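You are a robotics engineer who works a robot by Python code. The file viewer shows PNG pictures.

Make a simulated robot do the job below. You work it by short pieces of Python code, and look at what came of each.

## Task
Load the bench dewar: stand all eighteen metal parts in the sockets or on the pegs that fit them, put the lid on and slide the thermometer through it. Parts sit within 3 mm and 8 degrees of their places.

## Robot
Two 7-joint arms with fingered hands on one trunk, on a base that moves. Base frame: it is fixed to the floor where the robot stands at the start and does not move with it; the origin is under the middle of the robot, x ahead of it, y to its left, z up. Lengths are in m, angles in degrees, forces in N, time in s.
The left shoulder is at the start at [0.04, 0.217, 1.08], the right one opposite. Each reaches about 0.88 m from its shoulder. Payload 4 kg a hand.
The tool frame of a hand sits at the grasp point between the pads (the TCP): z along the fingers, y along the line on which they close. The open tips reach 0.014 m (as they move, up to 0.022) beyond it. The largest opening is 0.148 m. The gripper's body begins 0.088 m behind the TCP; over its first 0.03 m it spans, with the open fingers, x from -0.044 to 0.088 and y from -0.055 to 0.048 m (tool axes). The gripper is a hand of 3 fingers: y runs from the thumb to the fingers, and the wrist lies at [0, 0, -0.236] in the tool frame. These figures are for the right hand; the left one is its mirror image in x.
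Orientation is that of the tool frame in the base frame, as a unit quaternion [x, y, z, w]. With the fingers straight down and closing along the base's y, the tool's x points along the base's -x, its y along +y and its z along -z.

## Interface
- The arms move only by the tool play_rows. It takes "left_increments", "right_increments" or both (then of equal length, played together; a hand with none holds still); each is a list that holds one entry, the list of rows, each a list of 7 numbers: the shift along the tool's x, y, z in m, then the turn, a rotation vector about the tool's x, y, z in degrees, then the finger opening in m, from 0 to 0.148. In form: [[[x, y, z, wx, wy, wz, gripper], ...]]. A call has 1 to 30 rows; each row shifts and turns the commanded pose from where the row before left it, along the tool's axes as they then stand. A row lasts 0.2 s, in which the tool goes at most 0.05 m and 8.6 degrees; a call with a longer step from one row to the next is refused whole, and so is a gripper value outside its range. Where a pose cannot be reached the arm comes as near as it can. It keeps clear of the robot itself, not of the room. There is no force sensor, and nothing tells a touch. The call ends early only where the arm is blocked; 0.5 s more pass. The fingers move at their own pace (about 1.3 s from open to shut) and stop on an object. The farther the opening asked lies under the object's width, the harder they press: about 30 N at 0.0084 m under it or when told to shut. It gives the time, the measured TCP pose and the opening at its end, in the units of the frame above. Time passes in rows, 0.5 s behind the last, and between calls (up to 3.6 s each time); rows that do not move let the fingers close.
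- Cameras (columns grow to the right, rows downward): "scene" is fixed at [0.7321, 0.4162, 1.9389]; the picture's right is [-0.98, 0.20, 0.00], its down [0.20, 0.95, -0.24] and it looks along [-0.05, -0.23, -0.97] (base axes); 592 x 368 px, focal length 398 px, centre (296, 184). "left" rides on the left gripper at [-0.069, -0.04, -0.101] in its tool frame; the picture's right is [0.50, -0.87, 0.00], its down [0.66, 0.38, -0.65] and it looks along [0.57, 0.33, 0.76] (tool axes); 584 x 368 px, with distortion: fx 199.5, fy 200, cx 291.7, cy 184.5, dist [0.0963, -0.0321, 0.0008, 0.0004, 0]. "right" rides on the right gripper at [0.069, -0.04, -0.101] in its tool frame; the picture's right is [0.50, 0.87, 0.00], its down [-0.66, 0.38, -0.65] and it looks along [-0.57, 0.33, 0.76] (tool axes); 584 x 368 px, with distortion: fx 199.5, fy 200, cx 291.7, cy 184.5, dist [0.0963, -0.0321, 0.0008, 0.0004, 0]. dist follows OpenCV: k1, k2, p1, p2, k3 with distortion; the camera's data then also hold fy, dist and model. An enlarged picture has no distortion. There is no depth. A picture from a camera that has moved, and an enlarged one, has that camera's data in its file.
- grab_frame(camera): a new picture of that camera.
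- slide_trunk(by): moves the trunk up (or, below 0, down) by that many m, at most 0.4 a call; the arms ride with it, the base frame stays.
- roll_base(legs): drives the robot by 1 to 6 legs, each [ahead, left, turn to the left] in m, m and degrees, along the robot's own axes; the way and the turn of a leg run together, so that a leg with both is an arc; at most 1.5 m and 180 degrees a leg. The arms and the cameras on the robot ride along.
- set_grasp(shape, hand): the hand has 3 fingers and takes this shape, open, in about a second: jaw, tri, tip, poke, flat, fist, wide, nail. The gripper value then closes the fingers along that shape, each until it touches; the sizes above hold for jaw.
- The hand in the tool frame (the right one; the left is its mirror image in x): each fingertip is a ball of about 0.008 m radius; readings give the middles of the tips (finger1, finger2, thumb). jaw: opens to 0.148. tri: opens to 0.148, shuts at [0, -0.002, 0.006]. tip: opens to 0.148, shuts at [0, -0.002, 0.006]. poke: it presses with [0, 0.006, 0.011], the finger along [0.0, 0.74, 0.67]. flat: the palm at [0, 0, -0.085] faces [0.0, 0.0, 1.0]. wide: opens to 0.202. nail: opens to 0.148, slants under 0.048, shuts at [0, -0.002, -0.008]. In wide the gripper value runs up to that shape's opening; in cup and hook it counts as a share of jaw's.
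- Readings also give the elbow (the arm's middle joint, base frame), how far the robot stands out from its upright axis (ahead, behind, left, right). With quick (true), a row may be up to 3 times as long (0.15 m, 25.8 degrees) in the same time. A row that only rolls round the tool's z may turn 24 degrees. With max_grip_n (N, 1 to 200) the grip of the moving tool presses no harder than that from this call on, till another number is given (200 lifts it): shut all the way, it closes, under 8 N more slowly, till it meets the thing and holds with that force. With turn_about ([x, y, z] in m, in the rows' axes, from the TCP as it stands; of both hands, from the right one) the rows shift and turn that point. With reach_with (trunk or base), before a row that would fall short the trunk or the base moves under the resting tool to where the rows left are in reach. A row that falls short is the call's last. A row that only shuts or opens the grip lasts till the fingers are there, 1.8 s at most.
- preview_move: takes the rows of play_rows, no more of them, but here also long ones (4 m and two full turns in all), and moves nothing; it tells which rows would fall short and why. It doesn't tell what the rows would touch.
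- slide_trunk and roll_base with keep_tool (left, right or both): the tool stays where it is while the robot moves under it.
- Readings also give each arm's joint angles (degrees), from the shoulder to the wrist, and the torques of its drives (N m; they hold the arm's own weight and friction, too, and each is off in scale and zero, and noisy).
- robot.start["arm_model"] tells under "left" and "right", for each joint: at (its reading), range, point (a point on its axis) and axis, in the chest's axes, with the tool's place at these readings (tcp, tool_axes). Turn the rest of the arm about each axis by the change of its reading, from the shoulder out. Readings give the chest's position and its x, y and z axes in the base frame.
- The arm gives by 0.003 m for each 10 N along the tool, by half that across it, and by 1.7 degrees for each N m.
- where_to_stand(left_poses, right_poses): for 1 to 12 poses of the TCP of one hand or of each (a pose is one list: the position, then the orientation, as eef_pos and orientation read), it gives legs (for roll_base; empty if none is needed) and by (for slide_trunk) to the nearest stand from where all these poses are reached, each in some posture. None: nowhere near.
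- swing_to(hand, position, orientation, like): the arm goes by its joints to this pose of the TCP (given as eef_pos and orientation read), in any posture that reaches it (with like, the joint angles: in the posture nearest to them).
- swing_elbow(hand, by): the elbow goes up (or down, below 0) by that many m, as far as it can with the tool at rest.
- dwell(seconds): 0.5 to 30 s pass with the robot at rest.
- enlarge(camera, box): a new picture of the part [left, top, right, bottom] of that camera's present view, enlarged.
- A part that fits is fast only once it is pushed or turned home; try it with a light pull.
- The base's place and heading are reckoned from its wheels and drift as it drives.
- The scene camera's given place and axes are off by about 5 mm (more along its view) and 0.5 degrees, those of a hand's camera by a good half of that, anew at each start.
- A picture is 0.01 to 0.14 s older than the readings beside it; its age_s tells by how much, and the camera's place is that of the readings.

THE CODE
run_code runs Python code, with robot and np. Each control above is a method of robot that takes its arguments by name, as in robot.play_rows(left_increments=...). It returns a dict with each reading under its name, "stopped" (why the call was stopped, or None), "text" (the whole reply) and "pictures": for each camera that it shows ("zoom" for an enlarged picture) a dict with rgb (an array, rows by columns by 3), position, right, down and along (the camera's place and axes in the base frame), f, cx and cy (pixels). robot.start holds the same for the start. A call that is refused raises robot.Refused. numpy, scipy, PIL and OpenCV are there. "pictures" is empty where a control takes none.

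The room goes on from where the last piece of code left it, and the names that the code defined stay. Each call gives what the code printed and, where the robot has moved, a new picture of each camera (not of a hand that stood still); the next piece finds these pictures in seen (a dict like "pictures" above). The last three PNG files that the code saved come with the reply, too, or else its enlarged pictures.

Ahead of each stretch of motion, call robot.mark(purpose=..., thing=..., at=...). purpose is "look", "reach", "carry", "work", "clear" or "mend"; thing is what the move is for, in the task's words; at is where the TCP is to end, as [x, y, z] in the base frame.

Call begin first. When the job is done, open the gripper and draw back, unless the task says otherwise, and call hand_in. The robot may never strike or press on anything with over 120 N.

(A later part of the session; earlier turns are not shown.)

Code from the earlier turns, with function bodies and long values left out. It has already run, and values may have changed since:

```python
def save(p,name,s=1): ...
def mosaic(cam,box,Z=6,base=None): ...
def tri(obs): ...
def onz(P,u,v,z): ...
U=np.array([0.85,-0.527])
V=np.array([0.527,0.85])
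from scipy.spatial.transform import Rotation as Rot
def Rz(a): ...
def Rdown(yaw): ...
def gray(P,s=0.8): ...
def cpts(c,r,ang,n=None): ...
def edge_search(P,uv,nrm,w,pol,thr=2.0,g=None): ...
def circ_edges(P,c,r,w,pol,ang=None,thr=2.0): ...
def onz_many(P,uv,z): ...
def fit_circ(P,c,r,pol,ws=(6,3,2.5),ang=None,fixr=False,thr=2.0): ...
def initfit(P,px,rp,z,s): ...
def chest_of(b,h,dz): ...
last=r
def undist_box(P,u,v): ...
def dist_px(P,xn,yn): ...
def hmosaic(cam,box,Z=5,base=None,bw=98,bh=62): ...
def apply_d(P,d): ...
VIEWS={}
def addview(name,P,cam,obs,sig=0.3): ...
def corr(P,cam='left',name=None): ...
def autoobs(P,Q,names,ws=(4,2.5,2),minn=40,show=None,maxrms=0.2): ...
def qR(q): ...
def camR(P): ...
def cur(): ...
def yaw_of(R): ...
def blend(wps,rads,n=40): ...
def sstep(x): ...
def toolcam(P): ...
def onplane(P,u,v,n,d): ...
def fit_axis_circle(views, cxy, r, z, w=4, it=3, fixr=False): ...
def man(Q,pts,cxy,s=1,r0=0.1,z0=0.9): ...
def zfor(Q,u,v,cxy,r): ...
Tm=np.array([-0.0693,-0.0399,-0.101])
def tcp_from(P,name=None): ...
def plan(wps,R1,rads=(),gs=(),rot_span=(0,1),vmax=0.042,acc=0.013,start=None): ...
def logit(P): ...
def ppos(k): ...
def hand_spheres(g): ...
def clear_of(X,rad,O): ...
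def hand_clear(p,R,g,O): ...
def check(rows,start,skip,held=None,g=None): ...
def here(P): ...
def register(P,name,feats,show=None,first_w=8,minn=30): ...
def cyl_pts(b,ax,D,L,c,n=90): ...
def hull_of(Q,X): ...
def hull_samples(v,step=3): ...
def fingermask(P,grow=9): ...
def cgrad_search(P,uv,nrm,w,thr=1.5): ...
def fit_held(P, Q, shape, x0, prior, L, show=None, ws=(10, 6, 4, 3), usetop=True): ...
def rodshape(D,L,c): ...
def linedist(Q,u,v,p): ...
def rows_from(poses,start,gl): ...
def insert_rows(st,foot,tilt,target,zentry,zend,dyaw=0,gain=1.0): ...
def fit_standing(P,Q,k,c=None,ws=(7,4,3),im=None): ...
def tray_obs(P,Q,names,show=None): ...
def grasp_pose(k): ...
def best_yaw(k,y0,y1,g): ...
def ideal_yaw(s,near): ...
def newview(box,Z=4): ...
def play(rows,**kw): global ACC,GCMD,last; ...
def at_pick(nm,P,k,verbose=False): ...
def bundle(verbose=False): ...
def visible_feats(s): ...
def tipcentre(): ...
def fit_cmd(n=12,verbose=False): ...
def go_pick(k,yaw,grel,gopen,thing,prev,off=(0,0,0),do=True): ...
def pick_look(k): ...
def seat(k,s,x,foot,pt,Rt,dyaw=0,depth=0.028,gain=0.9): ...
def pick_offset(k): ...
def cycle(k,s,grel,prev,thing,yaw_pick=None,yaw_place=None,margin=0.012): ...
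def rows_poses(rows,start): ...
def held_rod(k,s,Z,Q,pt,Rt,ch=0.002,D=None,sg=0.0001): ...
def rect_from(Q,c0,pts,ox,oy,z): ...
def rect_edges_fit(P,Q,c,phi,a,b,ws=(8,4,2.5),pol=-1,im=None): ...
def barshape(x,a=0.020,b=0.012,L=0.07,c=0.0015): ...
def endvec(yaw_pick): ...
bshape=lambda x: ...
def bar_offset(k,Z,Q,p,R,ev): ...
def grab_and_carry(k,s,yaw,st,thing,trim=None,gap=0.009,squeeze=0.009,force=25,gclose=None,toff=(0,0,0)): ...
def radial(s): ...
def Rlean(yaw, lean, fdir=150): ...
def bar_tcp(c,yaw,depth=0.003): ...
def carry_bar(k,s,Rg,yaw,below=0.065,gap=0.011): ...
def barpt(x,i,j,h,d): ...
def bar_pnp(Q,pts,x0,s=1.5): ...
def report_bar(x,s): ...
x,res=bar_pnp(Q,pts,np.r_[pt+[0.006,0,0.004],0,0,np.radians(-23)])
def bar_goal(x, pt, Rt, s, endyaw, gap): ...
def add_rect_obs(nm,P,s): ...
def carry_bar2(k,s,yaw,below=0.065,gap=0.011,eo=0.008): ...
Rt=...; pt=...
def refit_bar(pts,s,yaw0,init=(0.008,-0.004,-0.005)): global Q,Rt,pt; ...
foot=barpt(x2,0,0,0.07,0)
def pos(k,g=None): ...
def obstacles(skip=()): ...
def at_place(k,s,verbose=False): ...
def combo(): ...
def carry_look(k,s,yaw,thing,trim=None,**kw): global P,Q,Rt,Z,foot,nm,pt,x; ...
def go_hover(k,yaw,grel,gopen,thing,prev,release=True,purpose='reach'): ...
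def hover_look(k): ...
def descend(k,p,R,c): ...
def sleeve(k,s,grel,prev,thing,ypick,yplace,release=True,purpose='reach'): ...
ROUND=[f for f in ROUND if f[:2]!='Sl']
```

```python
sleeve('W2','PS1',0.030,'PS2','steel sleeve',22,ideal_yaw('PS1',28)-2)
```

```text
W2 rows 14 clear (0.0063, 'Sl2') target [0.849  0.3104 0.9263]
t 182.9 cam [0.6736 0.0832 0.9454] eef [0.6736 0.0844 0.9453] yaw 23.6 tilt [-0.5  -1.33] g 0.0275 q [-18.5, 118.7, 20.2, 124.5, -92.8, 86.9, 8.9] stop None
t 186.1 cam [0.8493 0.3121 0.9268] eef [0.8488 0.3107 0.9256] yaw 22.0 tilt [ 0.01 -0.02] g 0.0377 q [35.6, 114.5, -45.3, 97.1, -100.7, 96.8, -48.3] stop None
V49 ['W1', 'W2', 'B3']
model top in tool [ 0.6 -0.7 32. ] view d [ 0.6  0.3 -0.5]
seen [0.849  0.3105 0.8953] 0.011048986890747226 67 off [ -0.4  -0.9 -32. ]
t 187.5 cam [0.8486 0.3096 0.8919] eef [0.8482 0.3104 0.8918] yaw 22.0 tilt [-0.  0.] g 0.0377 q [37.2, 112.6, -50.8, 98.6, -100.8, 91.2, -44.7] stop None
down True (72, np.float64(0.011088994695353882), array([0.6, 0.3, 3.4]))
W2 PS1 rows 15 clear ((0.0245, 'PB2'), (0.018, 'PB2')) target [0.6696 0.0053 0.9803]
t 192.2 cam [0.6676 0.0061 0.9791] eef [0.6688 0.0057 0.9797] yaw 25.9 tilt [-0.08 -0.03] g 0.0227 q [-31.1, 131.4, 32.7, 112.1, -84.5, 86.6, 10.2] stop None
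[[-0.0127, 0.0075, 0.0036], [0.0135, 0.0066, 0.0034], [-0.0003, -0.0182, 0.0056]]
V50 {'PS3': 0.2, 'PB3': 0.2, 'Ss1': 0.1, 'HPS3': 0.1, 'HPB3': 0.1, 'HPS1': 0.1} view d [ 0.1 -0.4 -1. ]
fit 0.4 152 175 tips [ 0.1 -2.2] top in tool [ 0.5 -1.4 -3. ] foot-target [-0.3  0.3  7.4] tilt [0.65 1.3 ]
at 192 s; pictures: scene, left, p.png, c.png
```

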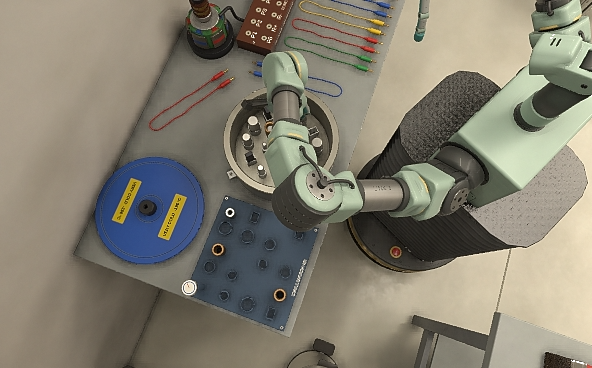

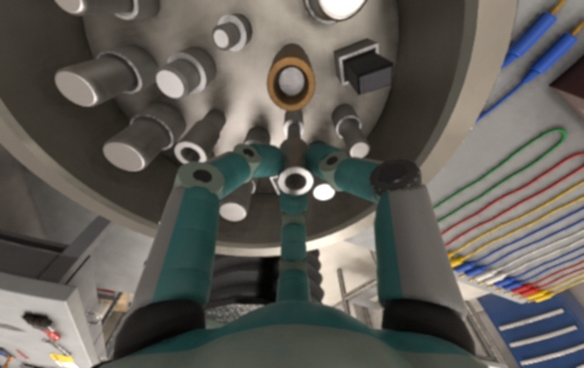

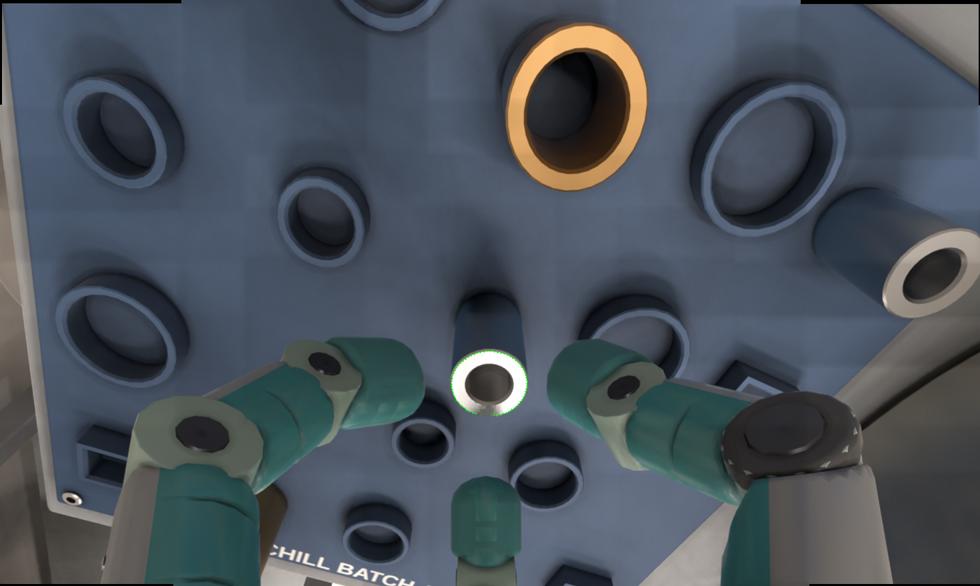

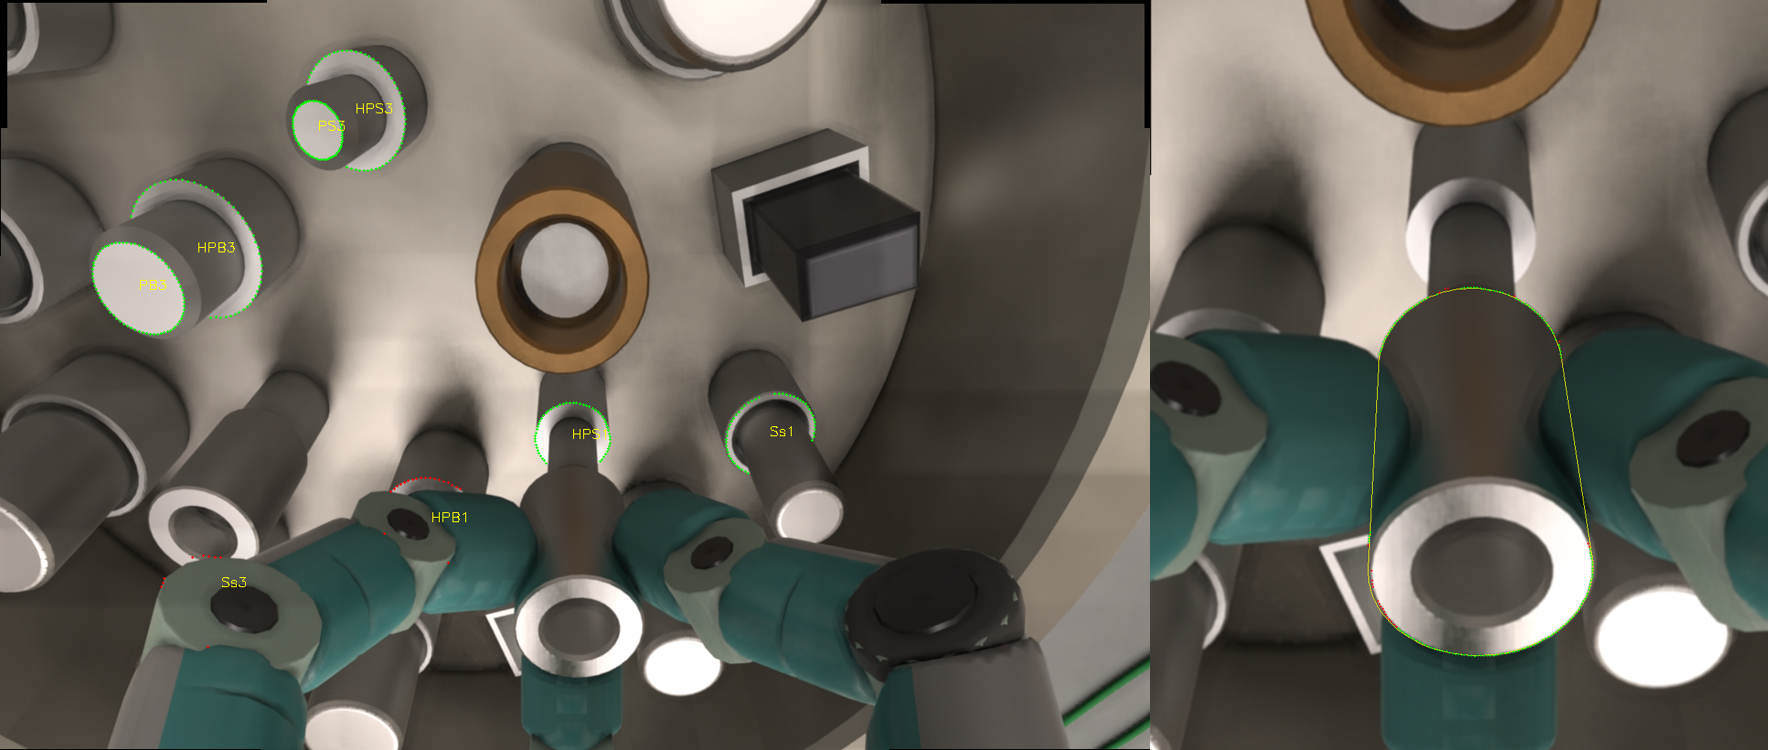

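```python
nm,P=seat('W2','PS1',x,foot,pt,Rt)
```

```text
expect [0.6693 0.0067 0.9441] clear (0.009528125585957833, 'Sm3')
t 194.5 cam [0.6689 0.0062 0.9451] eef [0.6671 0.0062 0.9431] yaw 25.7 tilt [-0.61 -1.24] g 0.0228 q [-34.4, 129.2, 31.8, 114.7, -86.6, 80.7, 14.3] stop None
at 194 s; pictures: scene, left, a.png
```

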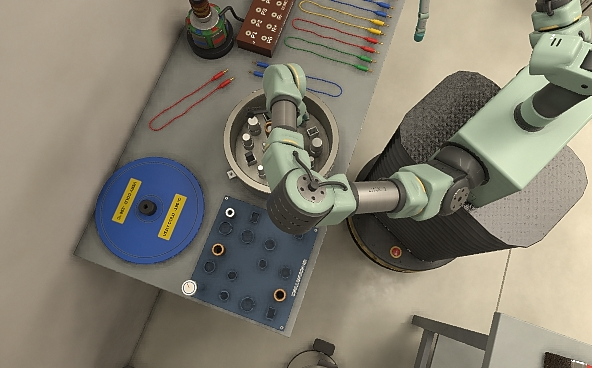

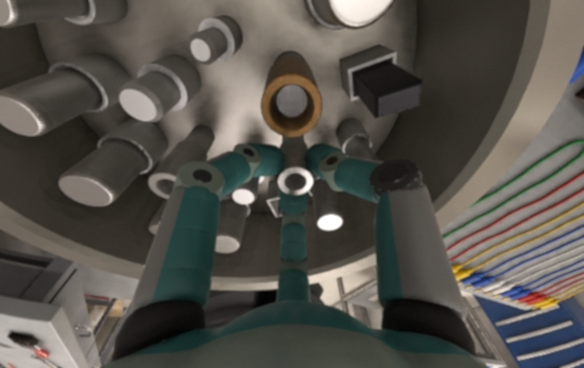

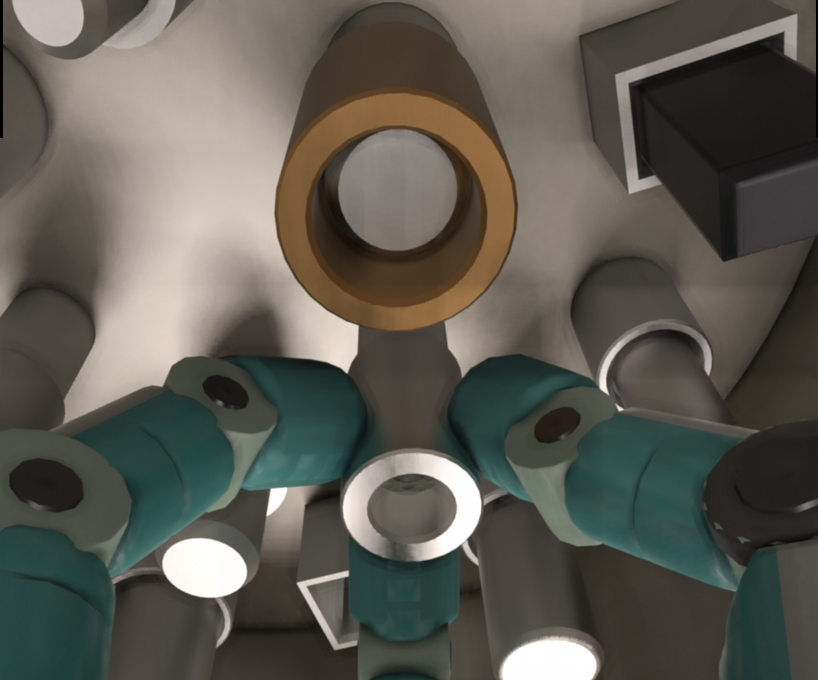

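```python
sleeve('W1','PS3',0.031,'PS1','steel sleeve',25,ideal_yaw('PS3',28))
```

```text
W1 rows 14 clear (0.0088, 'Sm3') target [0.865  0.195  0.9262]
t 195.5 cam [0.6695 0.0057 0.9452] eef [0.6694 0.0076 0.9436] yaw 25.8 tilt [-0.53 -1.3 ] g 0.029 q [-34.4, 129.2, 31.8, 114.7, -86.7, 80.7, 14.4] stop None
t 198.8 cam [0.8645 0.194  0.9256] eef [0.8641 0.1926 0.9251] yaw 24.9 tilt [-0.   -0.01] g 0.0362 q [-4.2, 108.2, -2.9, 91.6, -102.5, 99.0, -35.2] stop None
V52 ['W1', 'B3']
model top in tool [-0.4  0.8 30.9] view d [-0.1 -0.  -0.6]
seen [0.8649 0.1951 0.8951] 0.011063104748864206 71 off [ -0.    1.  -30.9]
t 200.2 cam [0.8656 0.1958 0.8912] eef [0.8639 0.1946 0.8911] yaw 25.0 tilt [0.06 0.13] g 0.0362 q [-5.3, 105.1, -4.1, 92.8, -104.3, 95.7, -32.7] stop None
down True (72, np.float64(0.010991491581539562), array([ 0.4, -0.5,  3.9]))
W1 PS3 rows 12 clear ((0.0249, 'R2'), (0.0185, 'PB2')) target [0.7399 0.0427 0.981 ]
t 204.2 cam [0.7405 0.042  0.9808] eef [0.7391 0.0423 0.9787] yaw 28.0 tilt [-0.02 -0.06] g 0.0265 q [-26.5, 125.9, 24.4, 104.3, -87.6, 91.1, -2.9] stop None
[[-0.0143, 0.0094, 0.0031], [0.0142, 0.0088, 0.0031], [-0.0002, -0.0161, 0.0031]]
V53 {'Ss2': 0.8, 'Sm2': 2.2, 'Sm1': 0.3, 'HPS3': 0.5} view d [-0.3 -0.1  0.1]
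fit 0.38 162 179 tips [-0.2  0.5] top in tool [-0.2  0.4 -4.9] foot-target [-0.2  0.  10.5] tilt [-1.12 -0.22]
at 204 s; pictures: scene, left, p.png, c.png
```

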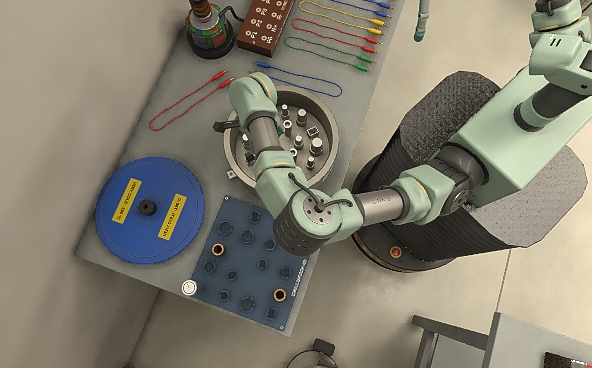

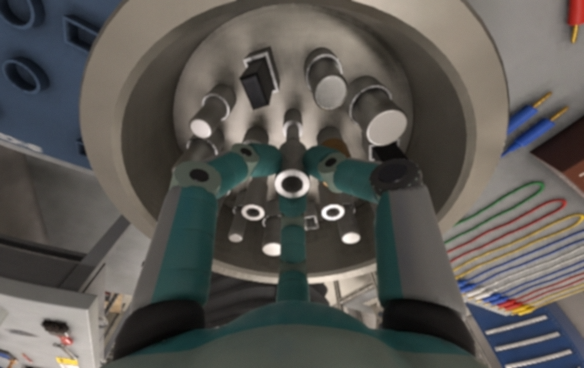

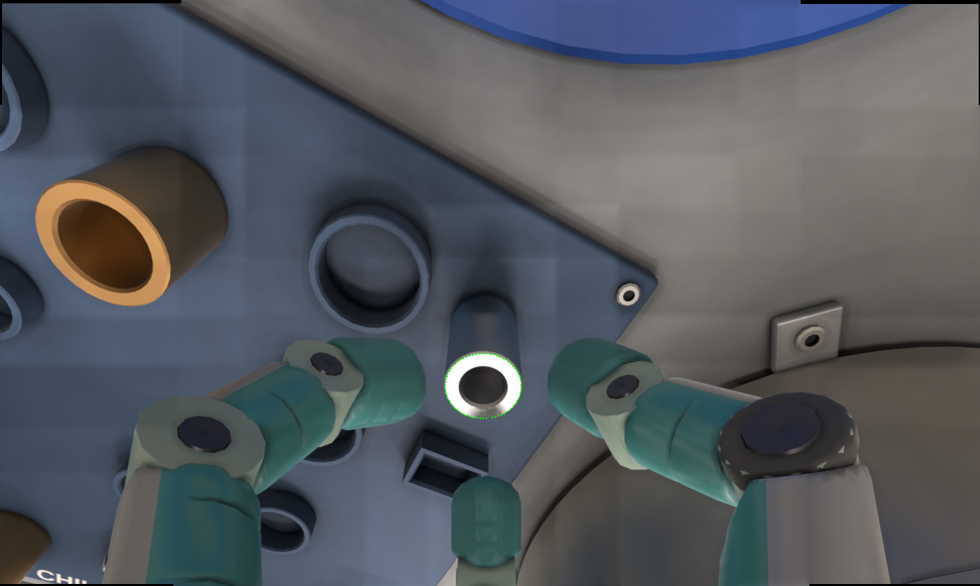

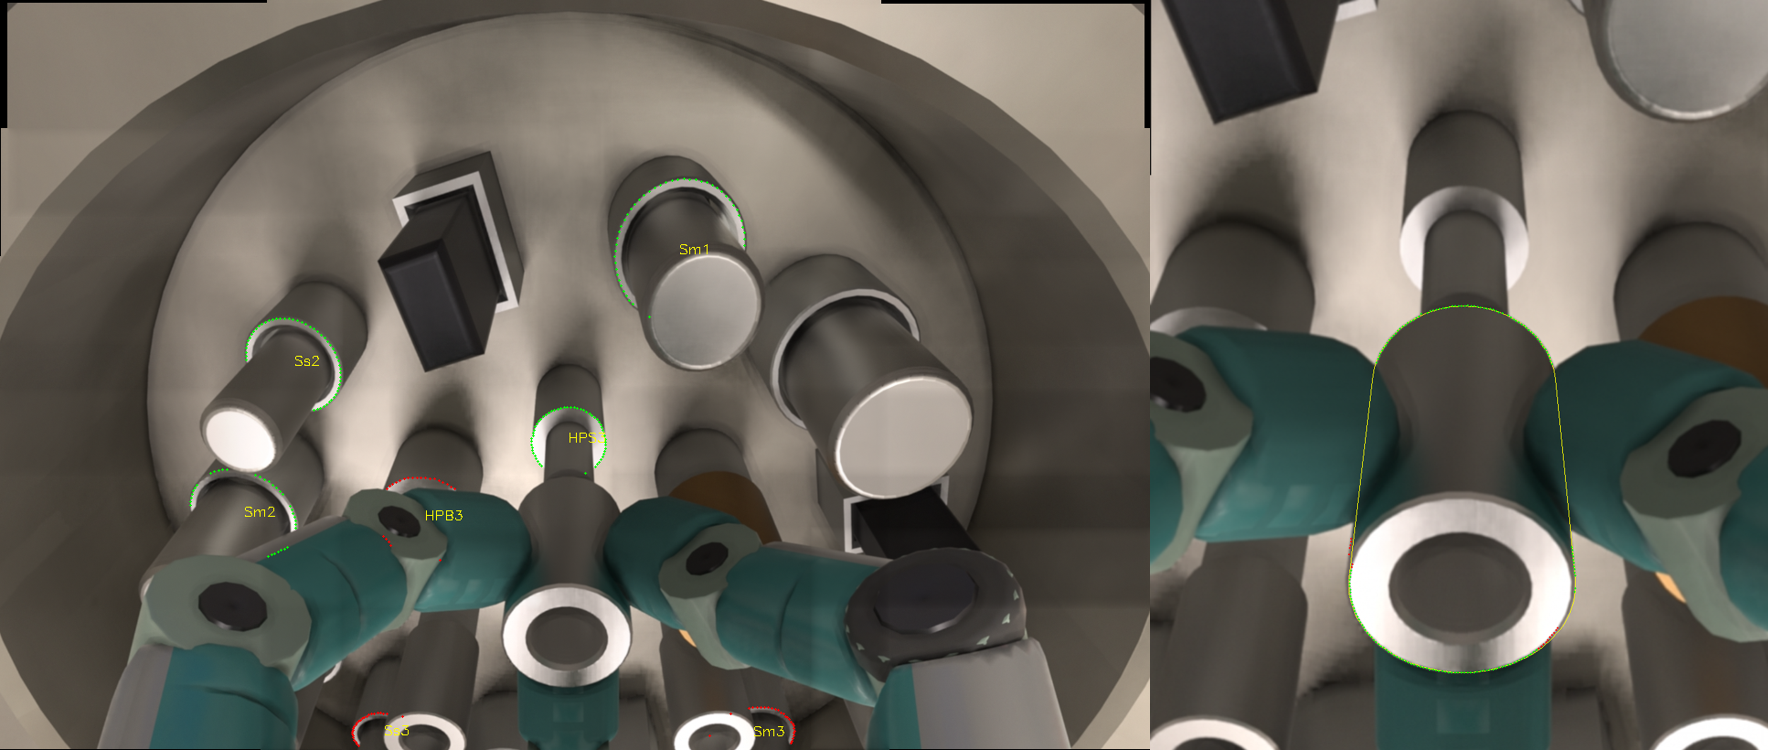

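```python
VIEWS[nm]['obs'].pop('Sm2',None);nm,P=seat('W1','PS3',x,foot,pt,Rt)
```

```text
expect [0.7401 0.0423 0.9422] clear (0.006287731646679473, 'R2')
t 206.6 cam [0.7401 0.0415 0.9428] eef [0.7388 0.0416 0.9422] yaw 28.0 tilt [1.13 0.3 ] g 0.0267 q [-30.6, 124.1, 25.0, 107.4, -91.1, 86.6, 2.5] stop None
at 207 s; pictures: scene, left, a.png
```

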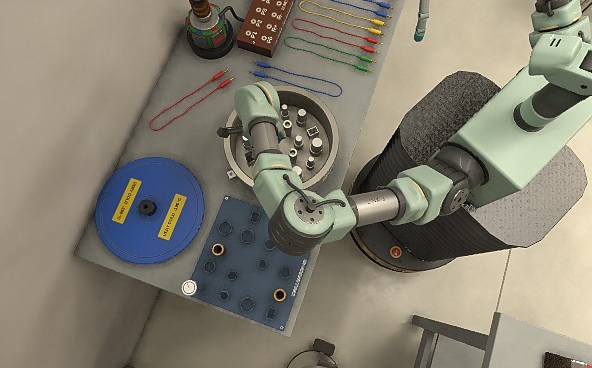

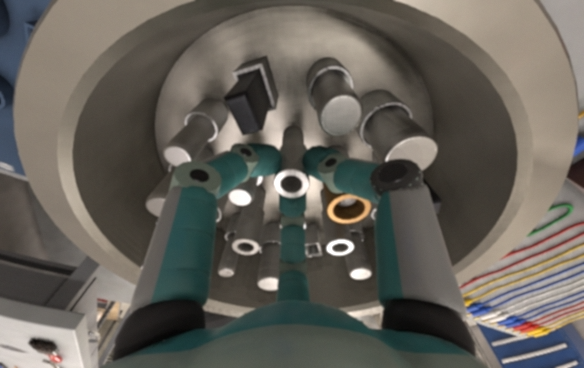

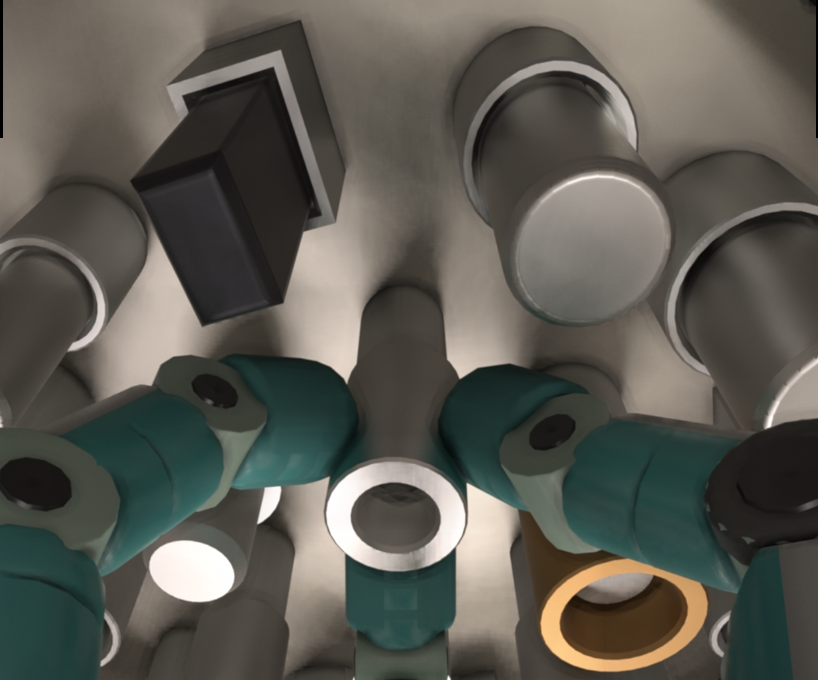

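```python
sleeve('B3','PB3',0.031,'PS3','brass sleeve',-25,ideal_yaw('PB3',-30)+3)
```

```text
B3 rows 15 clear (0.0065, 'R2') target [0.9123 0.2832 0.9261]
t 207.6 cam [0.7403 0.0416 0.9424] eef [0.739  0.0417 0.9418] yaw 28.0 tilt [1.17 0.28] g 0.0297 q [-30.6, 124.0, 25.0, 107.5, -91.1, 86.5, 2.5] stop None
t 211.0 cam [0.9139 0.2857 0.9274] eef [0.9131 0.283  0.9257] yaw -25.0 tilt [0.16 0.  ] g 0.0444 q [11.6, 108.3, -22.8, 79.3, -101.3, 100.0, -103.5] stop None
V55 ['B3']
model top in tool [ 0.9 -1.3 31.6] view d [ 0.8 -1.1 -0.2]
seen [0.9124 0.2834 0.8951] 0.014546159293443236 72 off [ -1.3  -0.8 -31.6]
t 212.5 cam [0.9125 0.2842 0.892 ] eef [0.9122 0.282  0.8919] yaw -25.0 tilt [0.05 0.07] g 0.0444 q [13.5, 105.7, -26.9, 81.2, -101.8, 95.6, -100.0] stop None
down True (67, np.float64(0.014971681383211366), array([0.6, 0.5, 3.1]))
B3 PB3 rows 14 clear ((0.024, 'Sm2'), (0.0186, 'PS3')) target [0.7185 0.0834 0.9806]
t 216.6 cam [0.7194 0.0832 0.9808] eef [0.7196 0.0829 0.9795] yaw -28.9 tilt [-0.22  0.12] g 0.0286 q [-16.9, 121.3, 18.9, 112.8, -90.4, 93.6, -57.5] stop None
[[-0.0171, 0.0091, 0.0049], [0.0177, 0.01, 0.0046], [0.0003, -0.0202, 0.0045]]
V56 {'PB1': 0.1, 'Ss2': 0.4, 'HPB3': 0.5, 'HPB1': 0.2} view d [-0.9  0.1  0.1]
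fit 0.33 222 261 tips [ 0.6 -0.2] top in tool [-0.4  0.4 -4.7] foot-target [ 2.3  0.5 10.4] tilt [-0.22 -0.15]
at 217 s; pictures: scene, left, p.png, c.png
```

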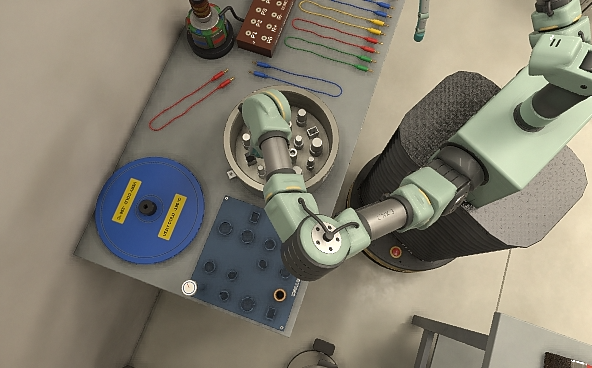

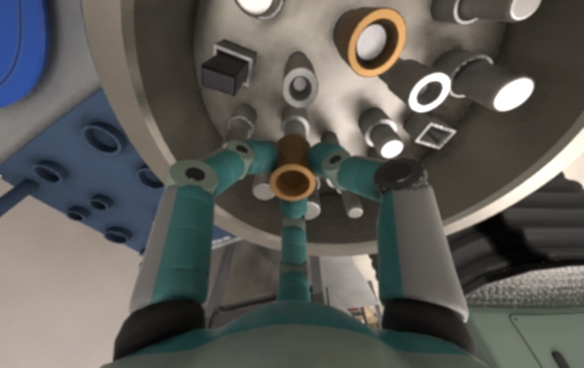

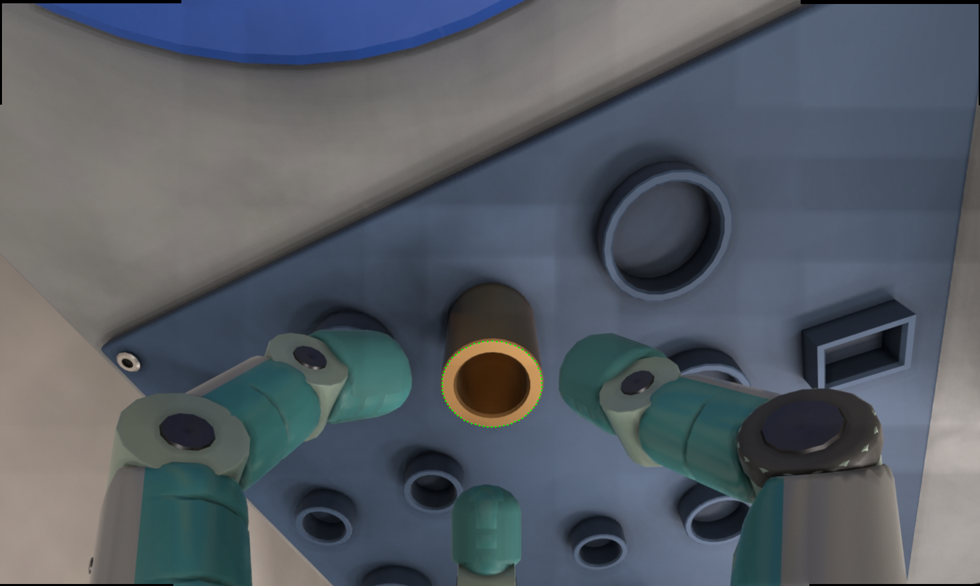

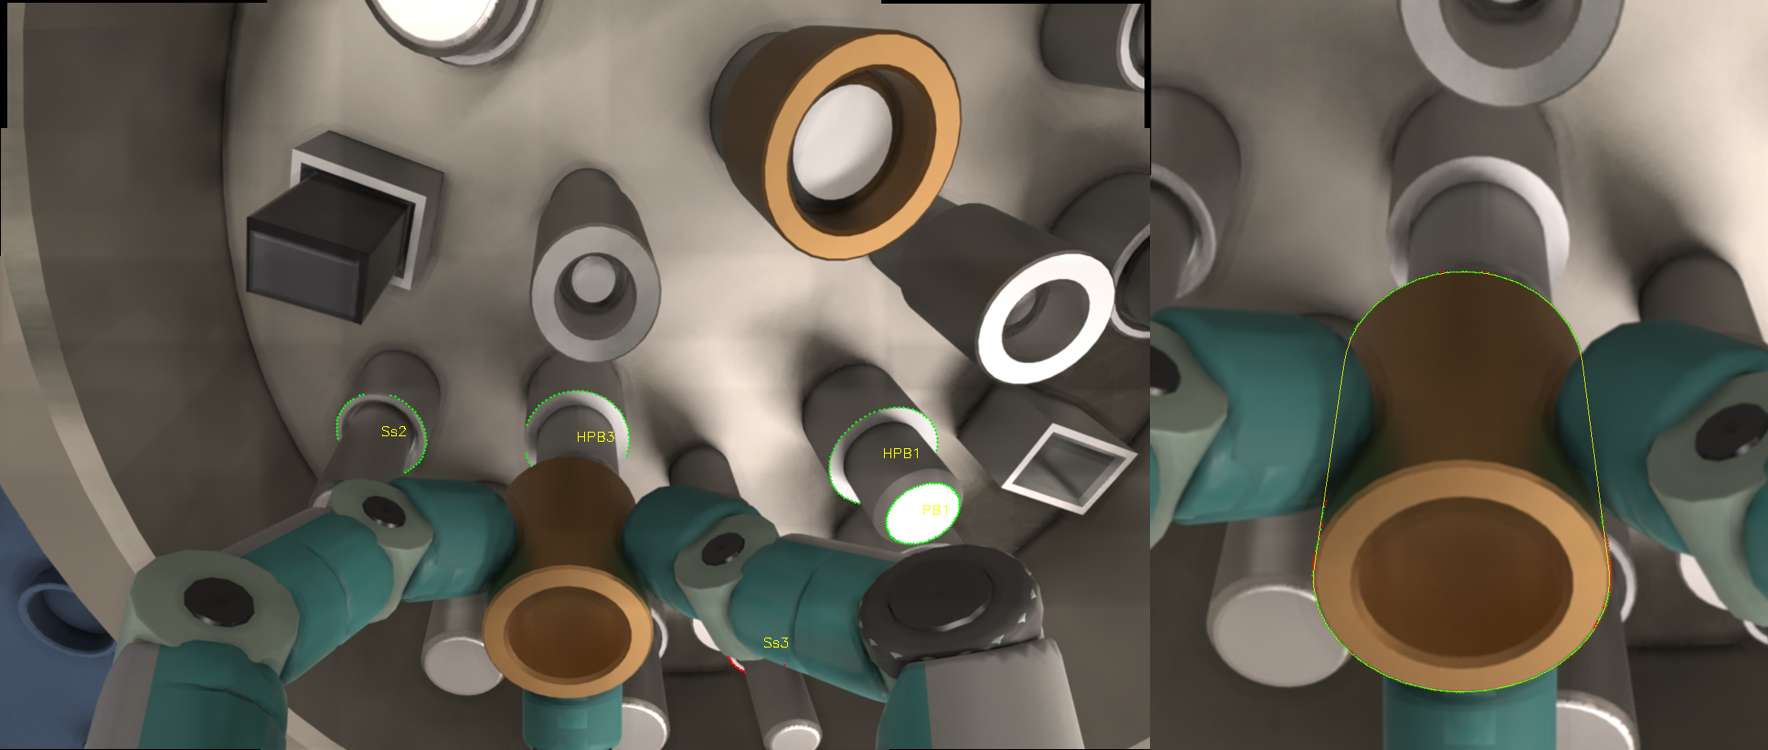

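```python
nm,P=seat('B3','PB3',x,foot,pt,Rt)
```

```text
expect [0.7181 0.0833 0.9424] clear (0.006873886112961547, 'Ss2')
t 218.7 cam [0.718  0.0831 0.9421] eef [0.7175 0.0819 0.942 ] yaw -28.8 tilt [ 0.14 -0.  ] g 0.0286 q [-20.8, 119.5, 18.4, 116.0, -93.1, 88.0, -52.1] stop None
at 219 s; pictures: scene, left, a.png
```

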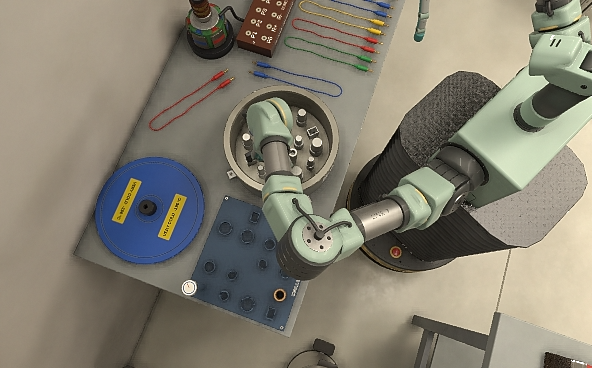

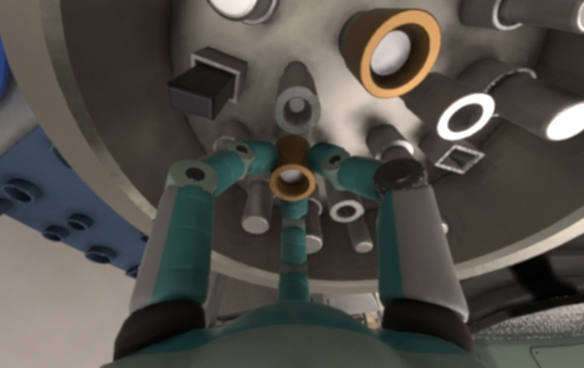

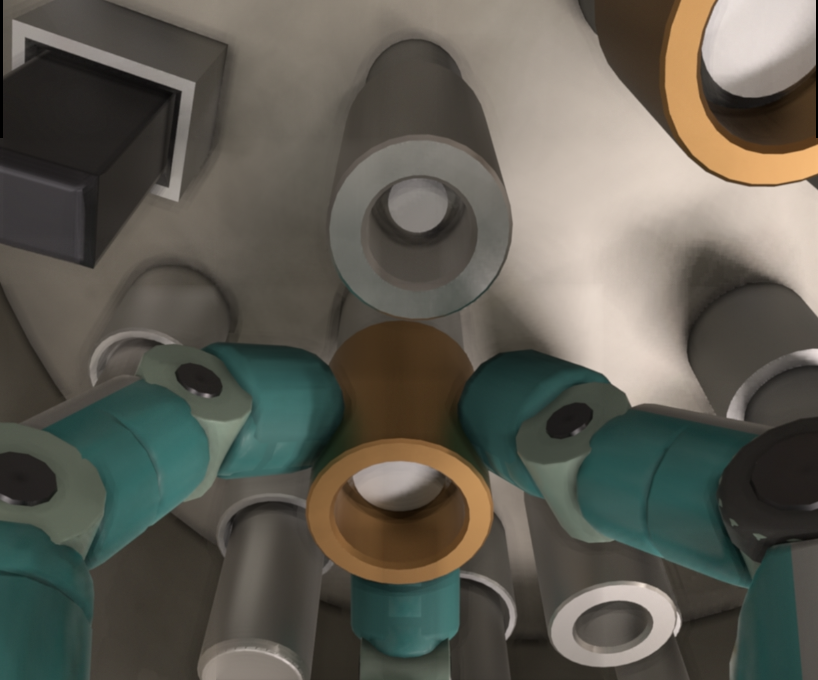

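```python
U3=np.r_[U,0];V3_=np.r_[V,0]
Rl=Rot.from_rotvec(np.cross([0,0,-1],V3_)*np.radians(20)).as_matrix()@Rdown(88);print(Rl[:,2])
T=0.42*U3+1.0*V3_+[0,0,1.0];st=fit_cmd(14);p0=st[0]
mid=np.r_[(0.5*p0+0.5*T)[:2],1.05]
rows,tr=plan([[p0[0],p0[1],1.03],mid,T],Rl,rads=[(0.05,0.06),0.15],rot_span=(0.12,1.0),gs=[(0,0.037)],start=st)
print(len(rows),check(rows,st,['PB3']),T,T+Rl@Tm)
pv=robot.preview_move(left_increments=[rows]);print(pv['text'][:300])
if 'every row' in pv['text']:
    robot.mark(purpose='clear',thing='the part just placed',at=[float(a) for a in p0]);play([[0,0,0,0,0,0,0.037]])
    robot.mark(purpose='mend',thing='look for the bar that slipped',at=[float(a) for a in T]);play(rows)
    VF=hmosaic('left',[60,0,524,230],Z=3);save(VF,'a.png')
```

```text
[ 0.1802  0.2907 -0.9397]
21 ((0.0078, 'Ss2'), (1, None)) [0.884  0.6287 1.    ] [0.9055 0.6631 1.1223]
every row is in reach
left fingertips at the last pose, as now bent (base frame): [[0.874, 0.647, 0.997], [0.874, 0.613, 0.988], [0.903, 0.629, 0.997]]
t 219.9 cam [0.7176 0.0832 0.9425] eef [0.7166 0.0829 0.9422] yaw -28.9 tilt [0.17 0.02] g 0.037 q [-20.9, 119.4, 18.4, 116.2, -93.2, 87.9, -51.9] stop None
t 224.6 cam [0.8833 0.628  0.9991] eef [0.8827 0.6286 0.9987] yaw 88.0 tilt [10.36 16.66] g 0.0366 q [56.4, 128.2, -67.1, 72.4, -119.1, 100.7, -24.0] stop None
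at 225 s; pictures: scene, left, a.png
```

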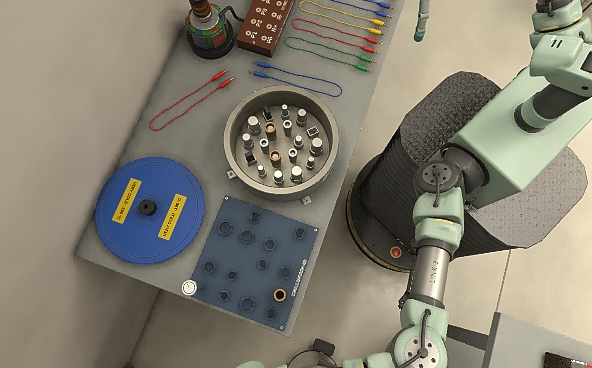

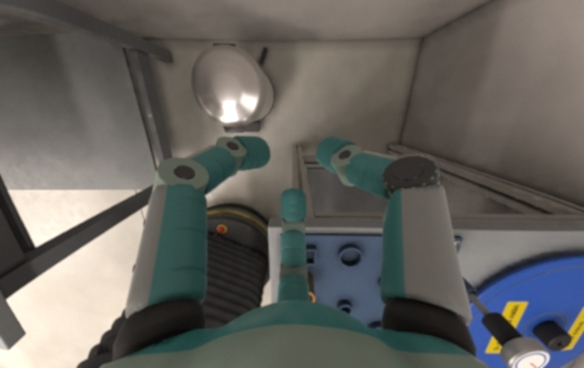

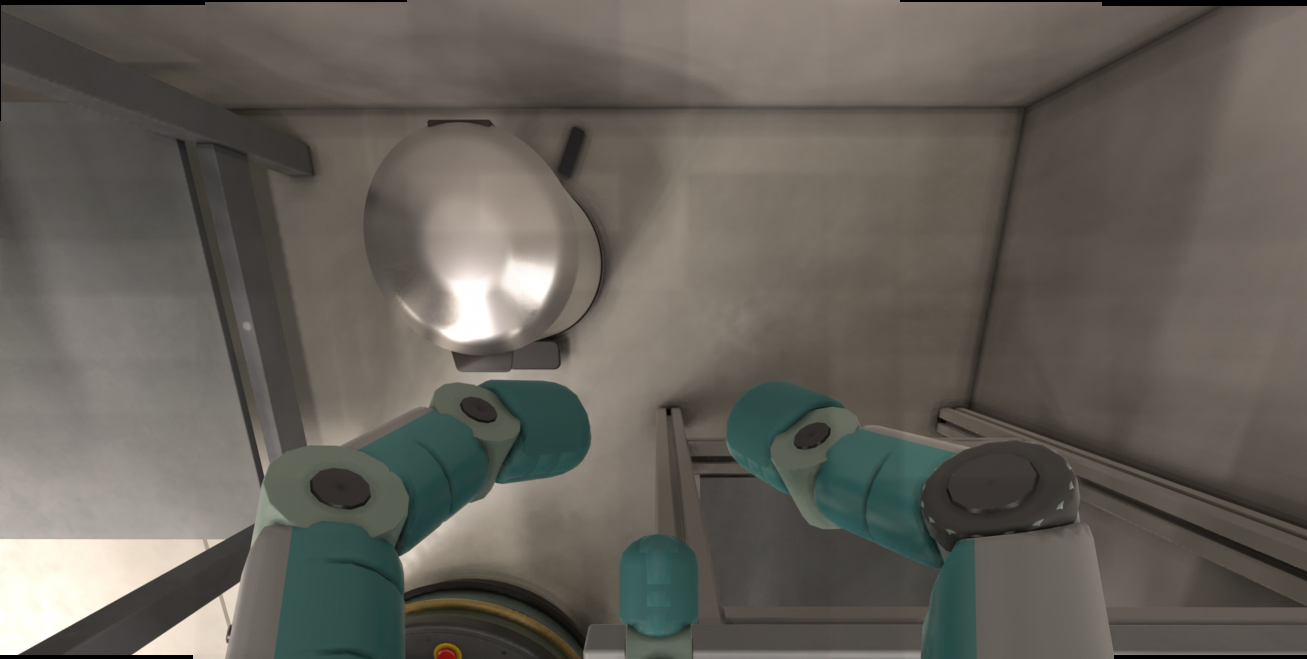

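```python
QF=corr(VF,'left')
def uv_(p): return np.array([p[:2]@U,p[:2]@V,p[2]])
zb_=robot.enlarge(camera='left',box=[215,30,313,92])['pictures']['zoom'];save(zb_,'b.png',2);Qb=corr(zb_,'left')
for nme,(a,b,z) in {'bar end1':(578,129,0.01),'bar end2':(565,177,0.01),'wall a':(400,108,0),'wall b':(1020,108,0),'backwall':(972,400,0),'bin foot R':(603,265,0),'bin foot':(570,328,0),'bin foot2':(580,205,0),'pedal':(559,368,0.02),'pedal2':(559,343,0.02),'leg2 far':(313,173,0),'leg2 far b':(310,145,0),'bench leg a':(657,408,0),'bench leg b':(682,408,0),'bench leg back':(940,410,0),'corner':(588,625,0.852),'base':(470,579,0.05)}.items():
    p=onz(QF,a,b,z);print(nme,p,uv_(p))
zs1=robot.enlarge(camera='scene',box=[270,300,380,368])['pictures']['zoom'];save(zs1,'c.png',2)
print(last['robot x, y, heading'],uv_(np.array([0.1694,0.2026,0])),last['stands out'],last['trunk travel left (down, up)'])
p=(onz(QF,578,129,0.01)+onz(QF,565,177,0.01))/2;BARF=p
for tilt in (0,15,30):
    Rr=Rot.from_rotvec(np.cross([0,0,-1],V3_)*np.radians(tilt)).as_matrix()@Rdown(60)
    for side in ('left','right'):
        print(tilt,side,robot.where_to_stand(**{side+'_poses':[[float(a) for a in np.r_[p[:2],0.014,Rot.from_matrix(Rr).as_quat()]]]})['text'].replace('\n',' '))
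```

```text
bar end1 [0.9339 0.9475 0.01  ] [0.2944 1.2976 0.01  ]
bar end2 [0.8778 0.9035 0.01  ] [0.27   1.2306 0.01  ]
wall a [0.7101 1.1241 0.    ] [0.0112 1.3297 0.    ]
wall b [1.5445 0.6014 0.    ] [0.9959 1.3252 0.    ]
backwall [1.3095 0.2074 0.    ] [1.0038 0.8664 0.    ]
bin foot R [0.8567 0.7617 0.    ] [0.3268 1.099  0.    ]
bin foot [0.7494 0.707  0.    ] [0.2644 0.9959 0.    ]
bin foot2 [0.8753 0.8587 0.    ] [0.2914 1.1912 0.    ]
pedal [0.6964 0.6606 0.02  ] [0.2438 0.9285 0.02  ]
pedal2 [0.7212 0.6958 0.02  ] [0.2463 0.9715 0.02  ]
leg2 far [0.5291 1.1306 0.    ] [-0.1461  1.2398  0.    ]
leg2 far b [0.5528 1.1627 0.    ] [-0.1428  1.2796  0.    ]
bench leg a [0.806  0.5041 0.    ] [0.4195 0.8532 0.    ]
bench leg b [0.8456 0.4794 0.    ] [0.4662 0.8531 0.    ]
bench leg back [1.2521 0.2214 0.    ] [0.9476 0.8481 0.    ]
corner [0.7927 0.5503 0.852 ] [0.3838 0.8855 0.852 ]
base [0.3168 0.4208 0.05  ] [0.0475 0.5246 0.05  ]
[0.1694, 0.2026, -59.5] [0.0372 0.2615 0.    ] [0.466, 0.276, 0.887, 0.33] [-0.25, 0.256]
0 left legs: None by: None
0 right legs: None by: None
15 left legs: None by: None
15 right legs: None by: None
30 left legs: None by: None
30 right legs: None by: None
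at 225 s; pictures: scene, b.png, c.png
```

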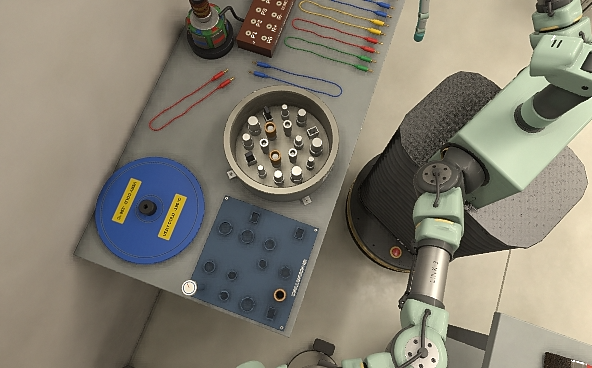

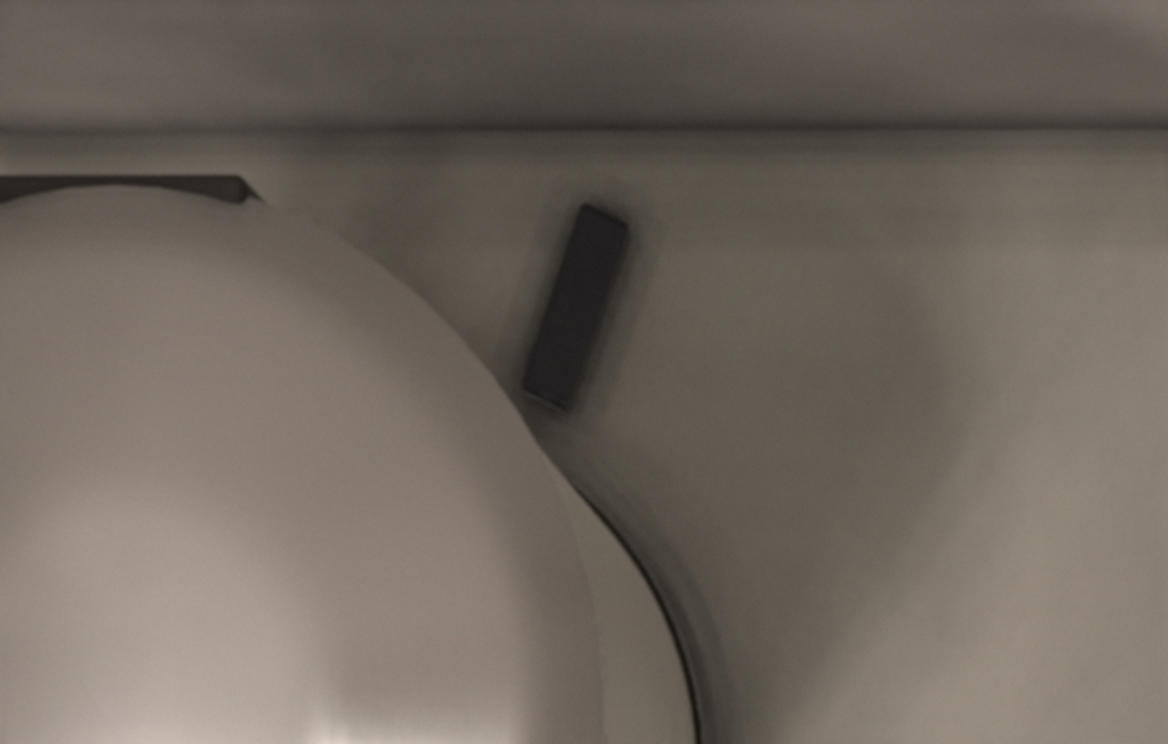

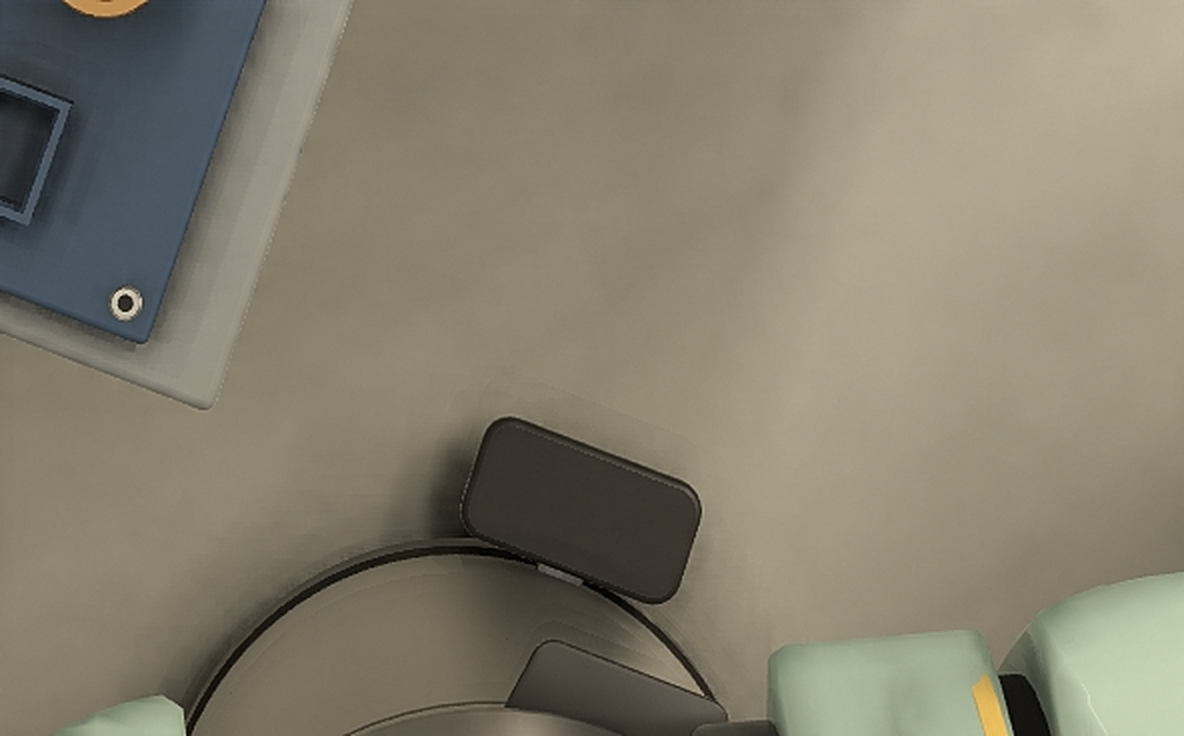

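```python
zf=hmosaic('left',[175,30,290,145],Z=6);save(zf,'a.png',1.6)
zs2=mosaic('scene',[380,290,592,368],Z=6);save(zs2,'b.png')
zf2=hmosaic('left',[0,0,180,330],Z=3);save(zf2,'c.png')
for p in ([0.2,-0.25,0.014],[0.55,0.45,0.014]):
    print(robot.where_to_stand(left_poses=[[float(a) for a in np.r_[p,Rot.from_matrix(Rdown(0)).as_quat()]]])['text'])
```

```text
legs: None
by: None
legs: None
by: None
at 225 s; pictures: scene, a.png, b.png, c.png
```

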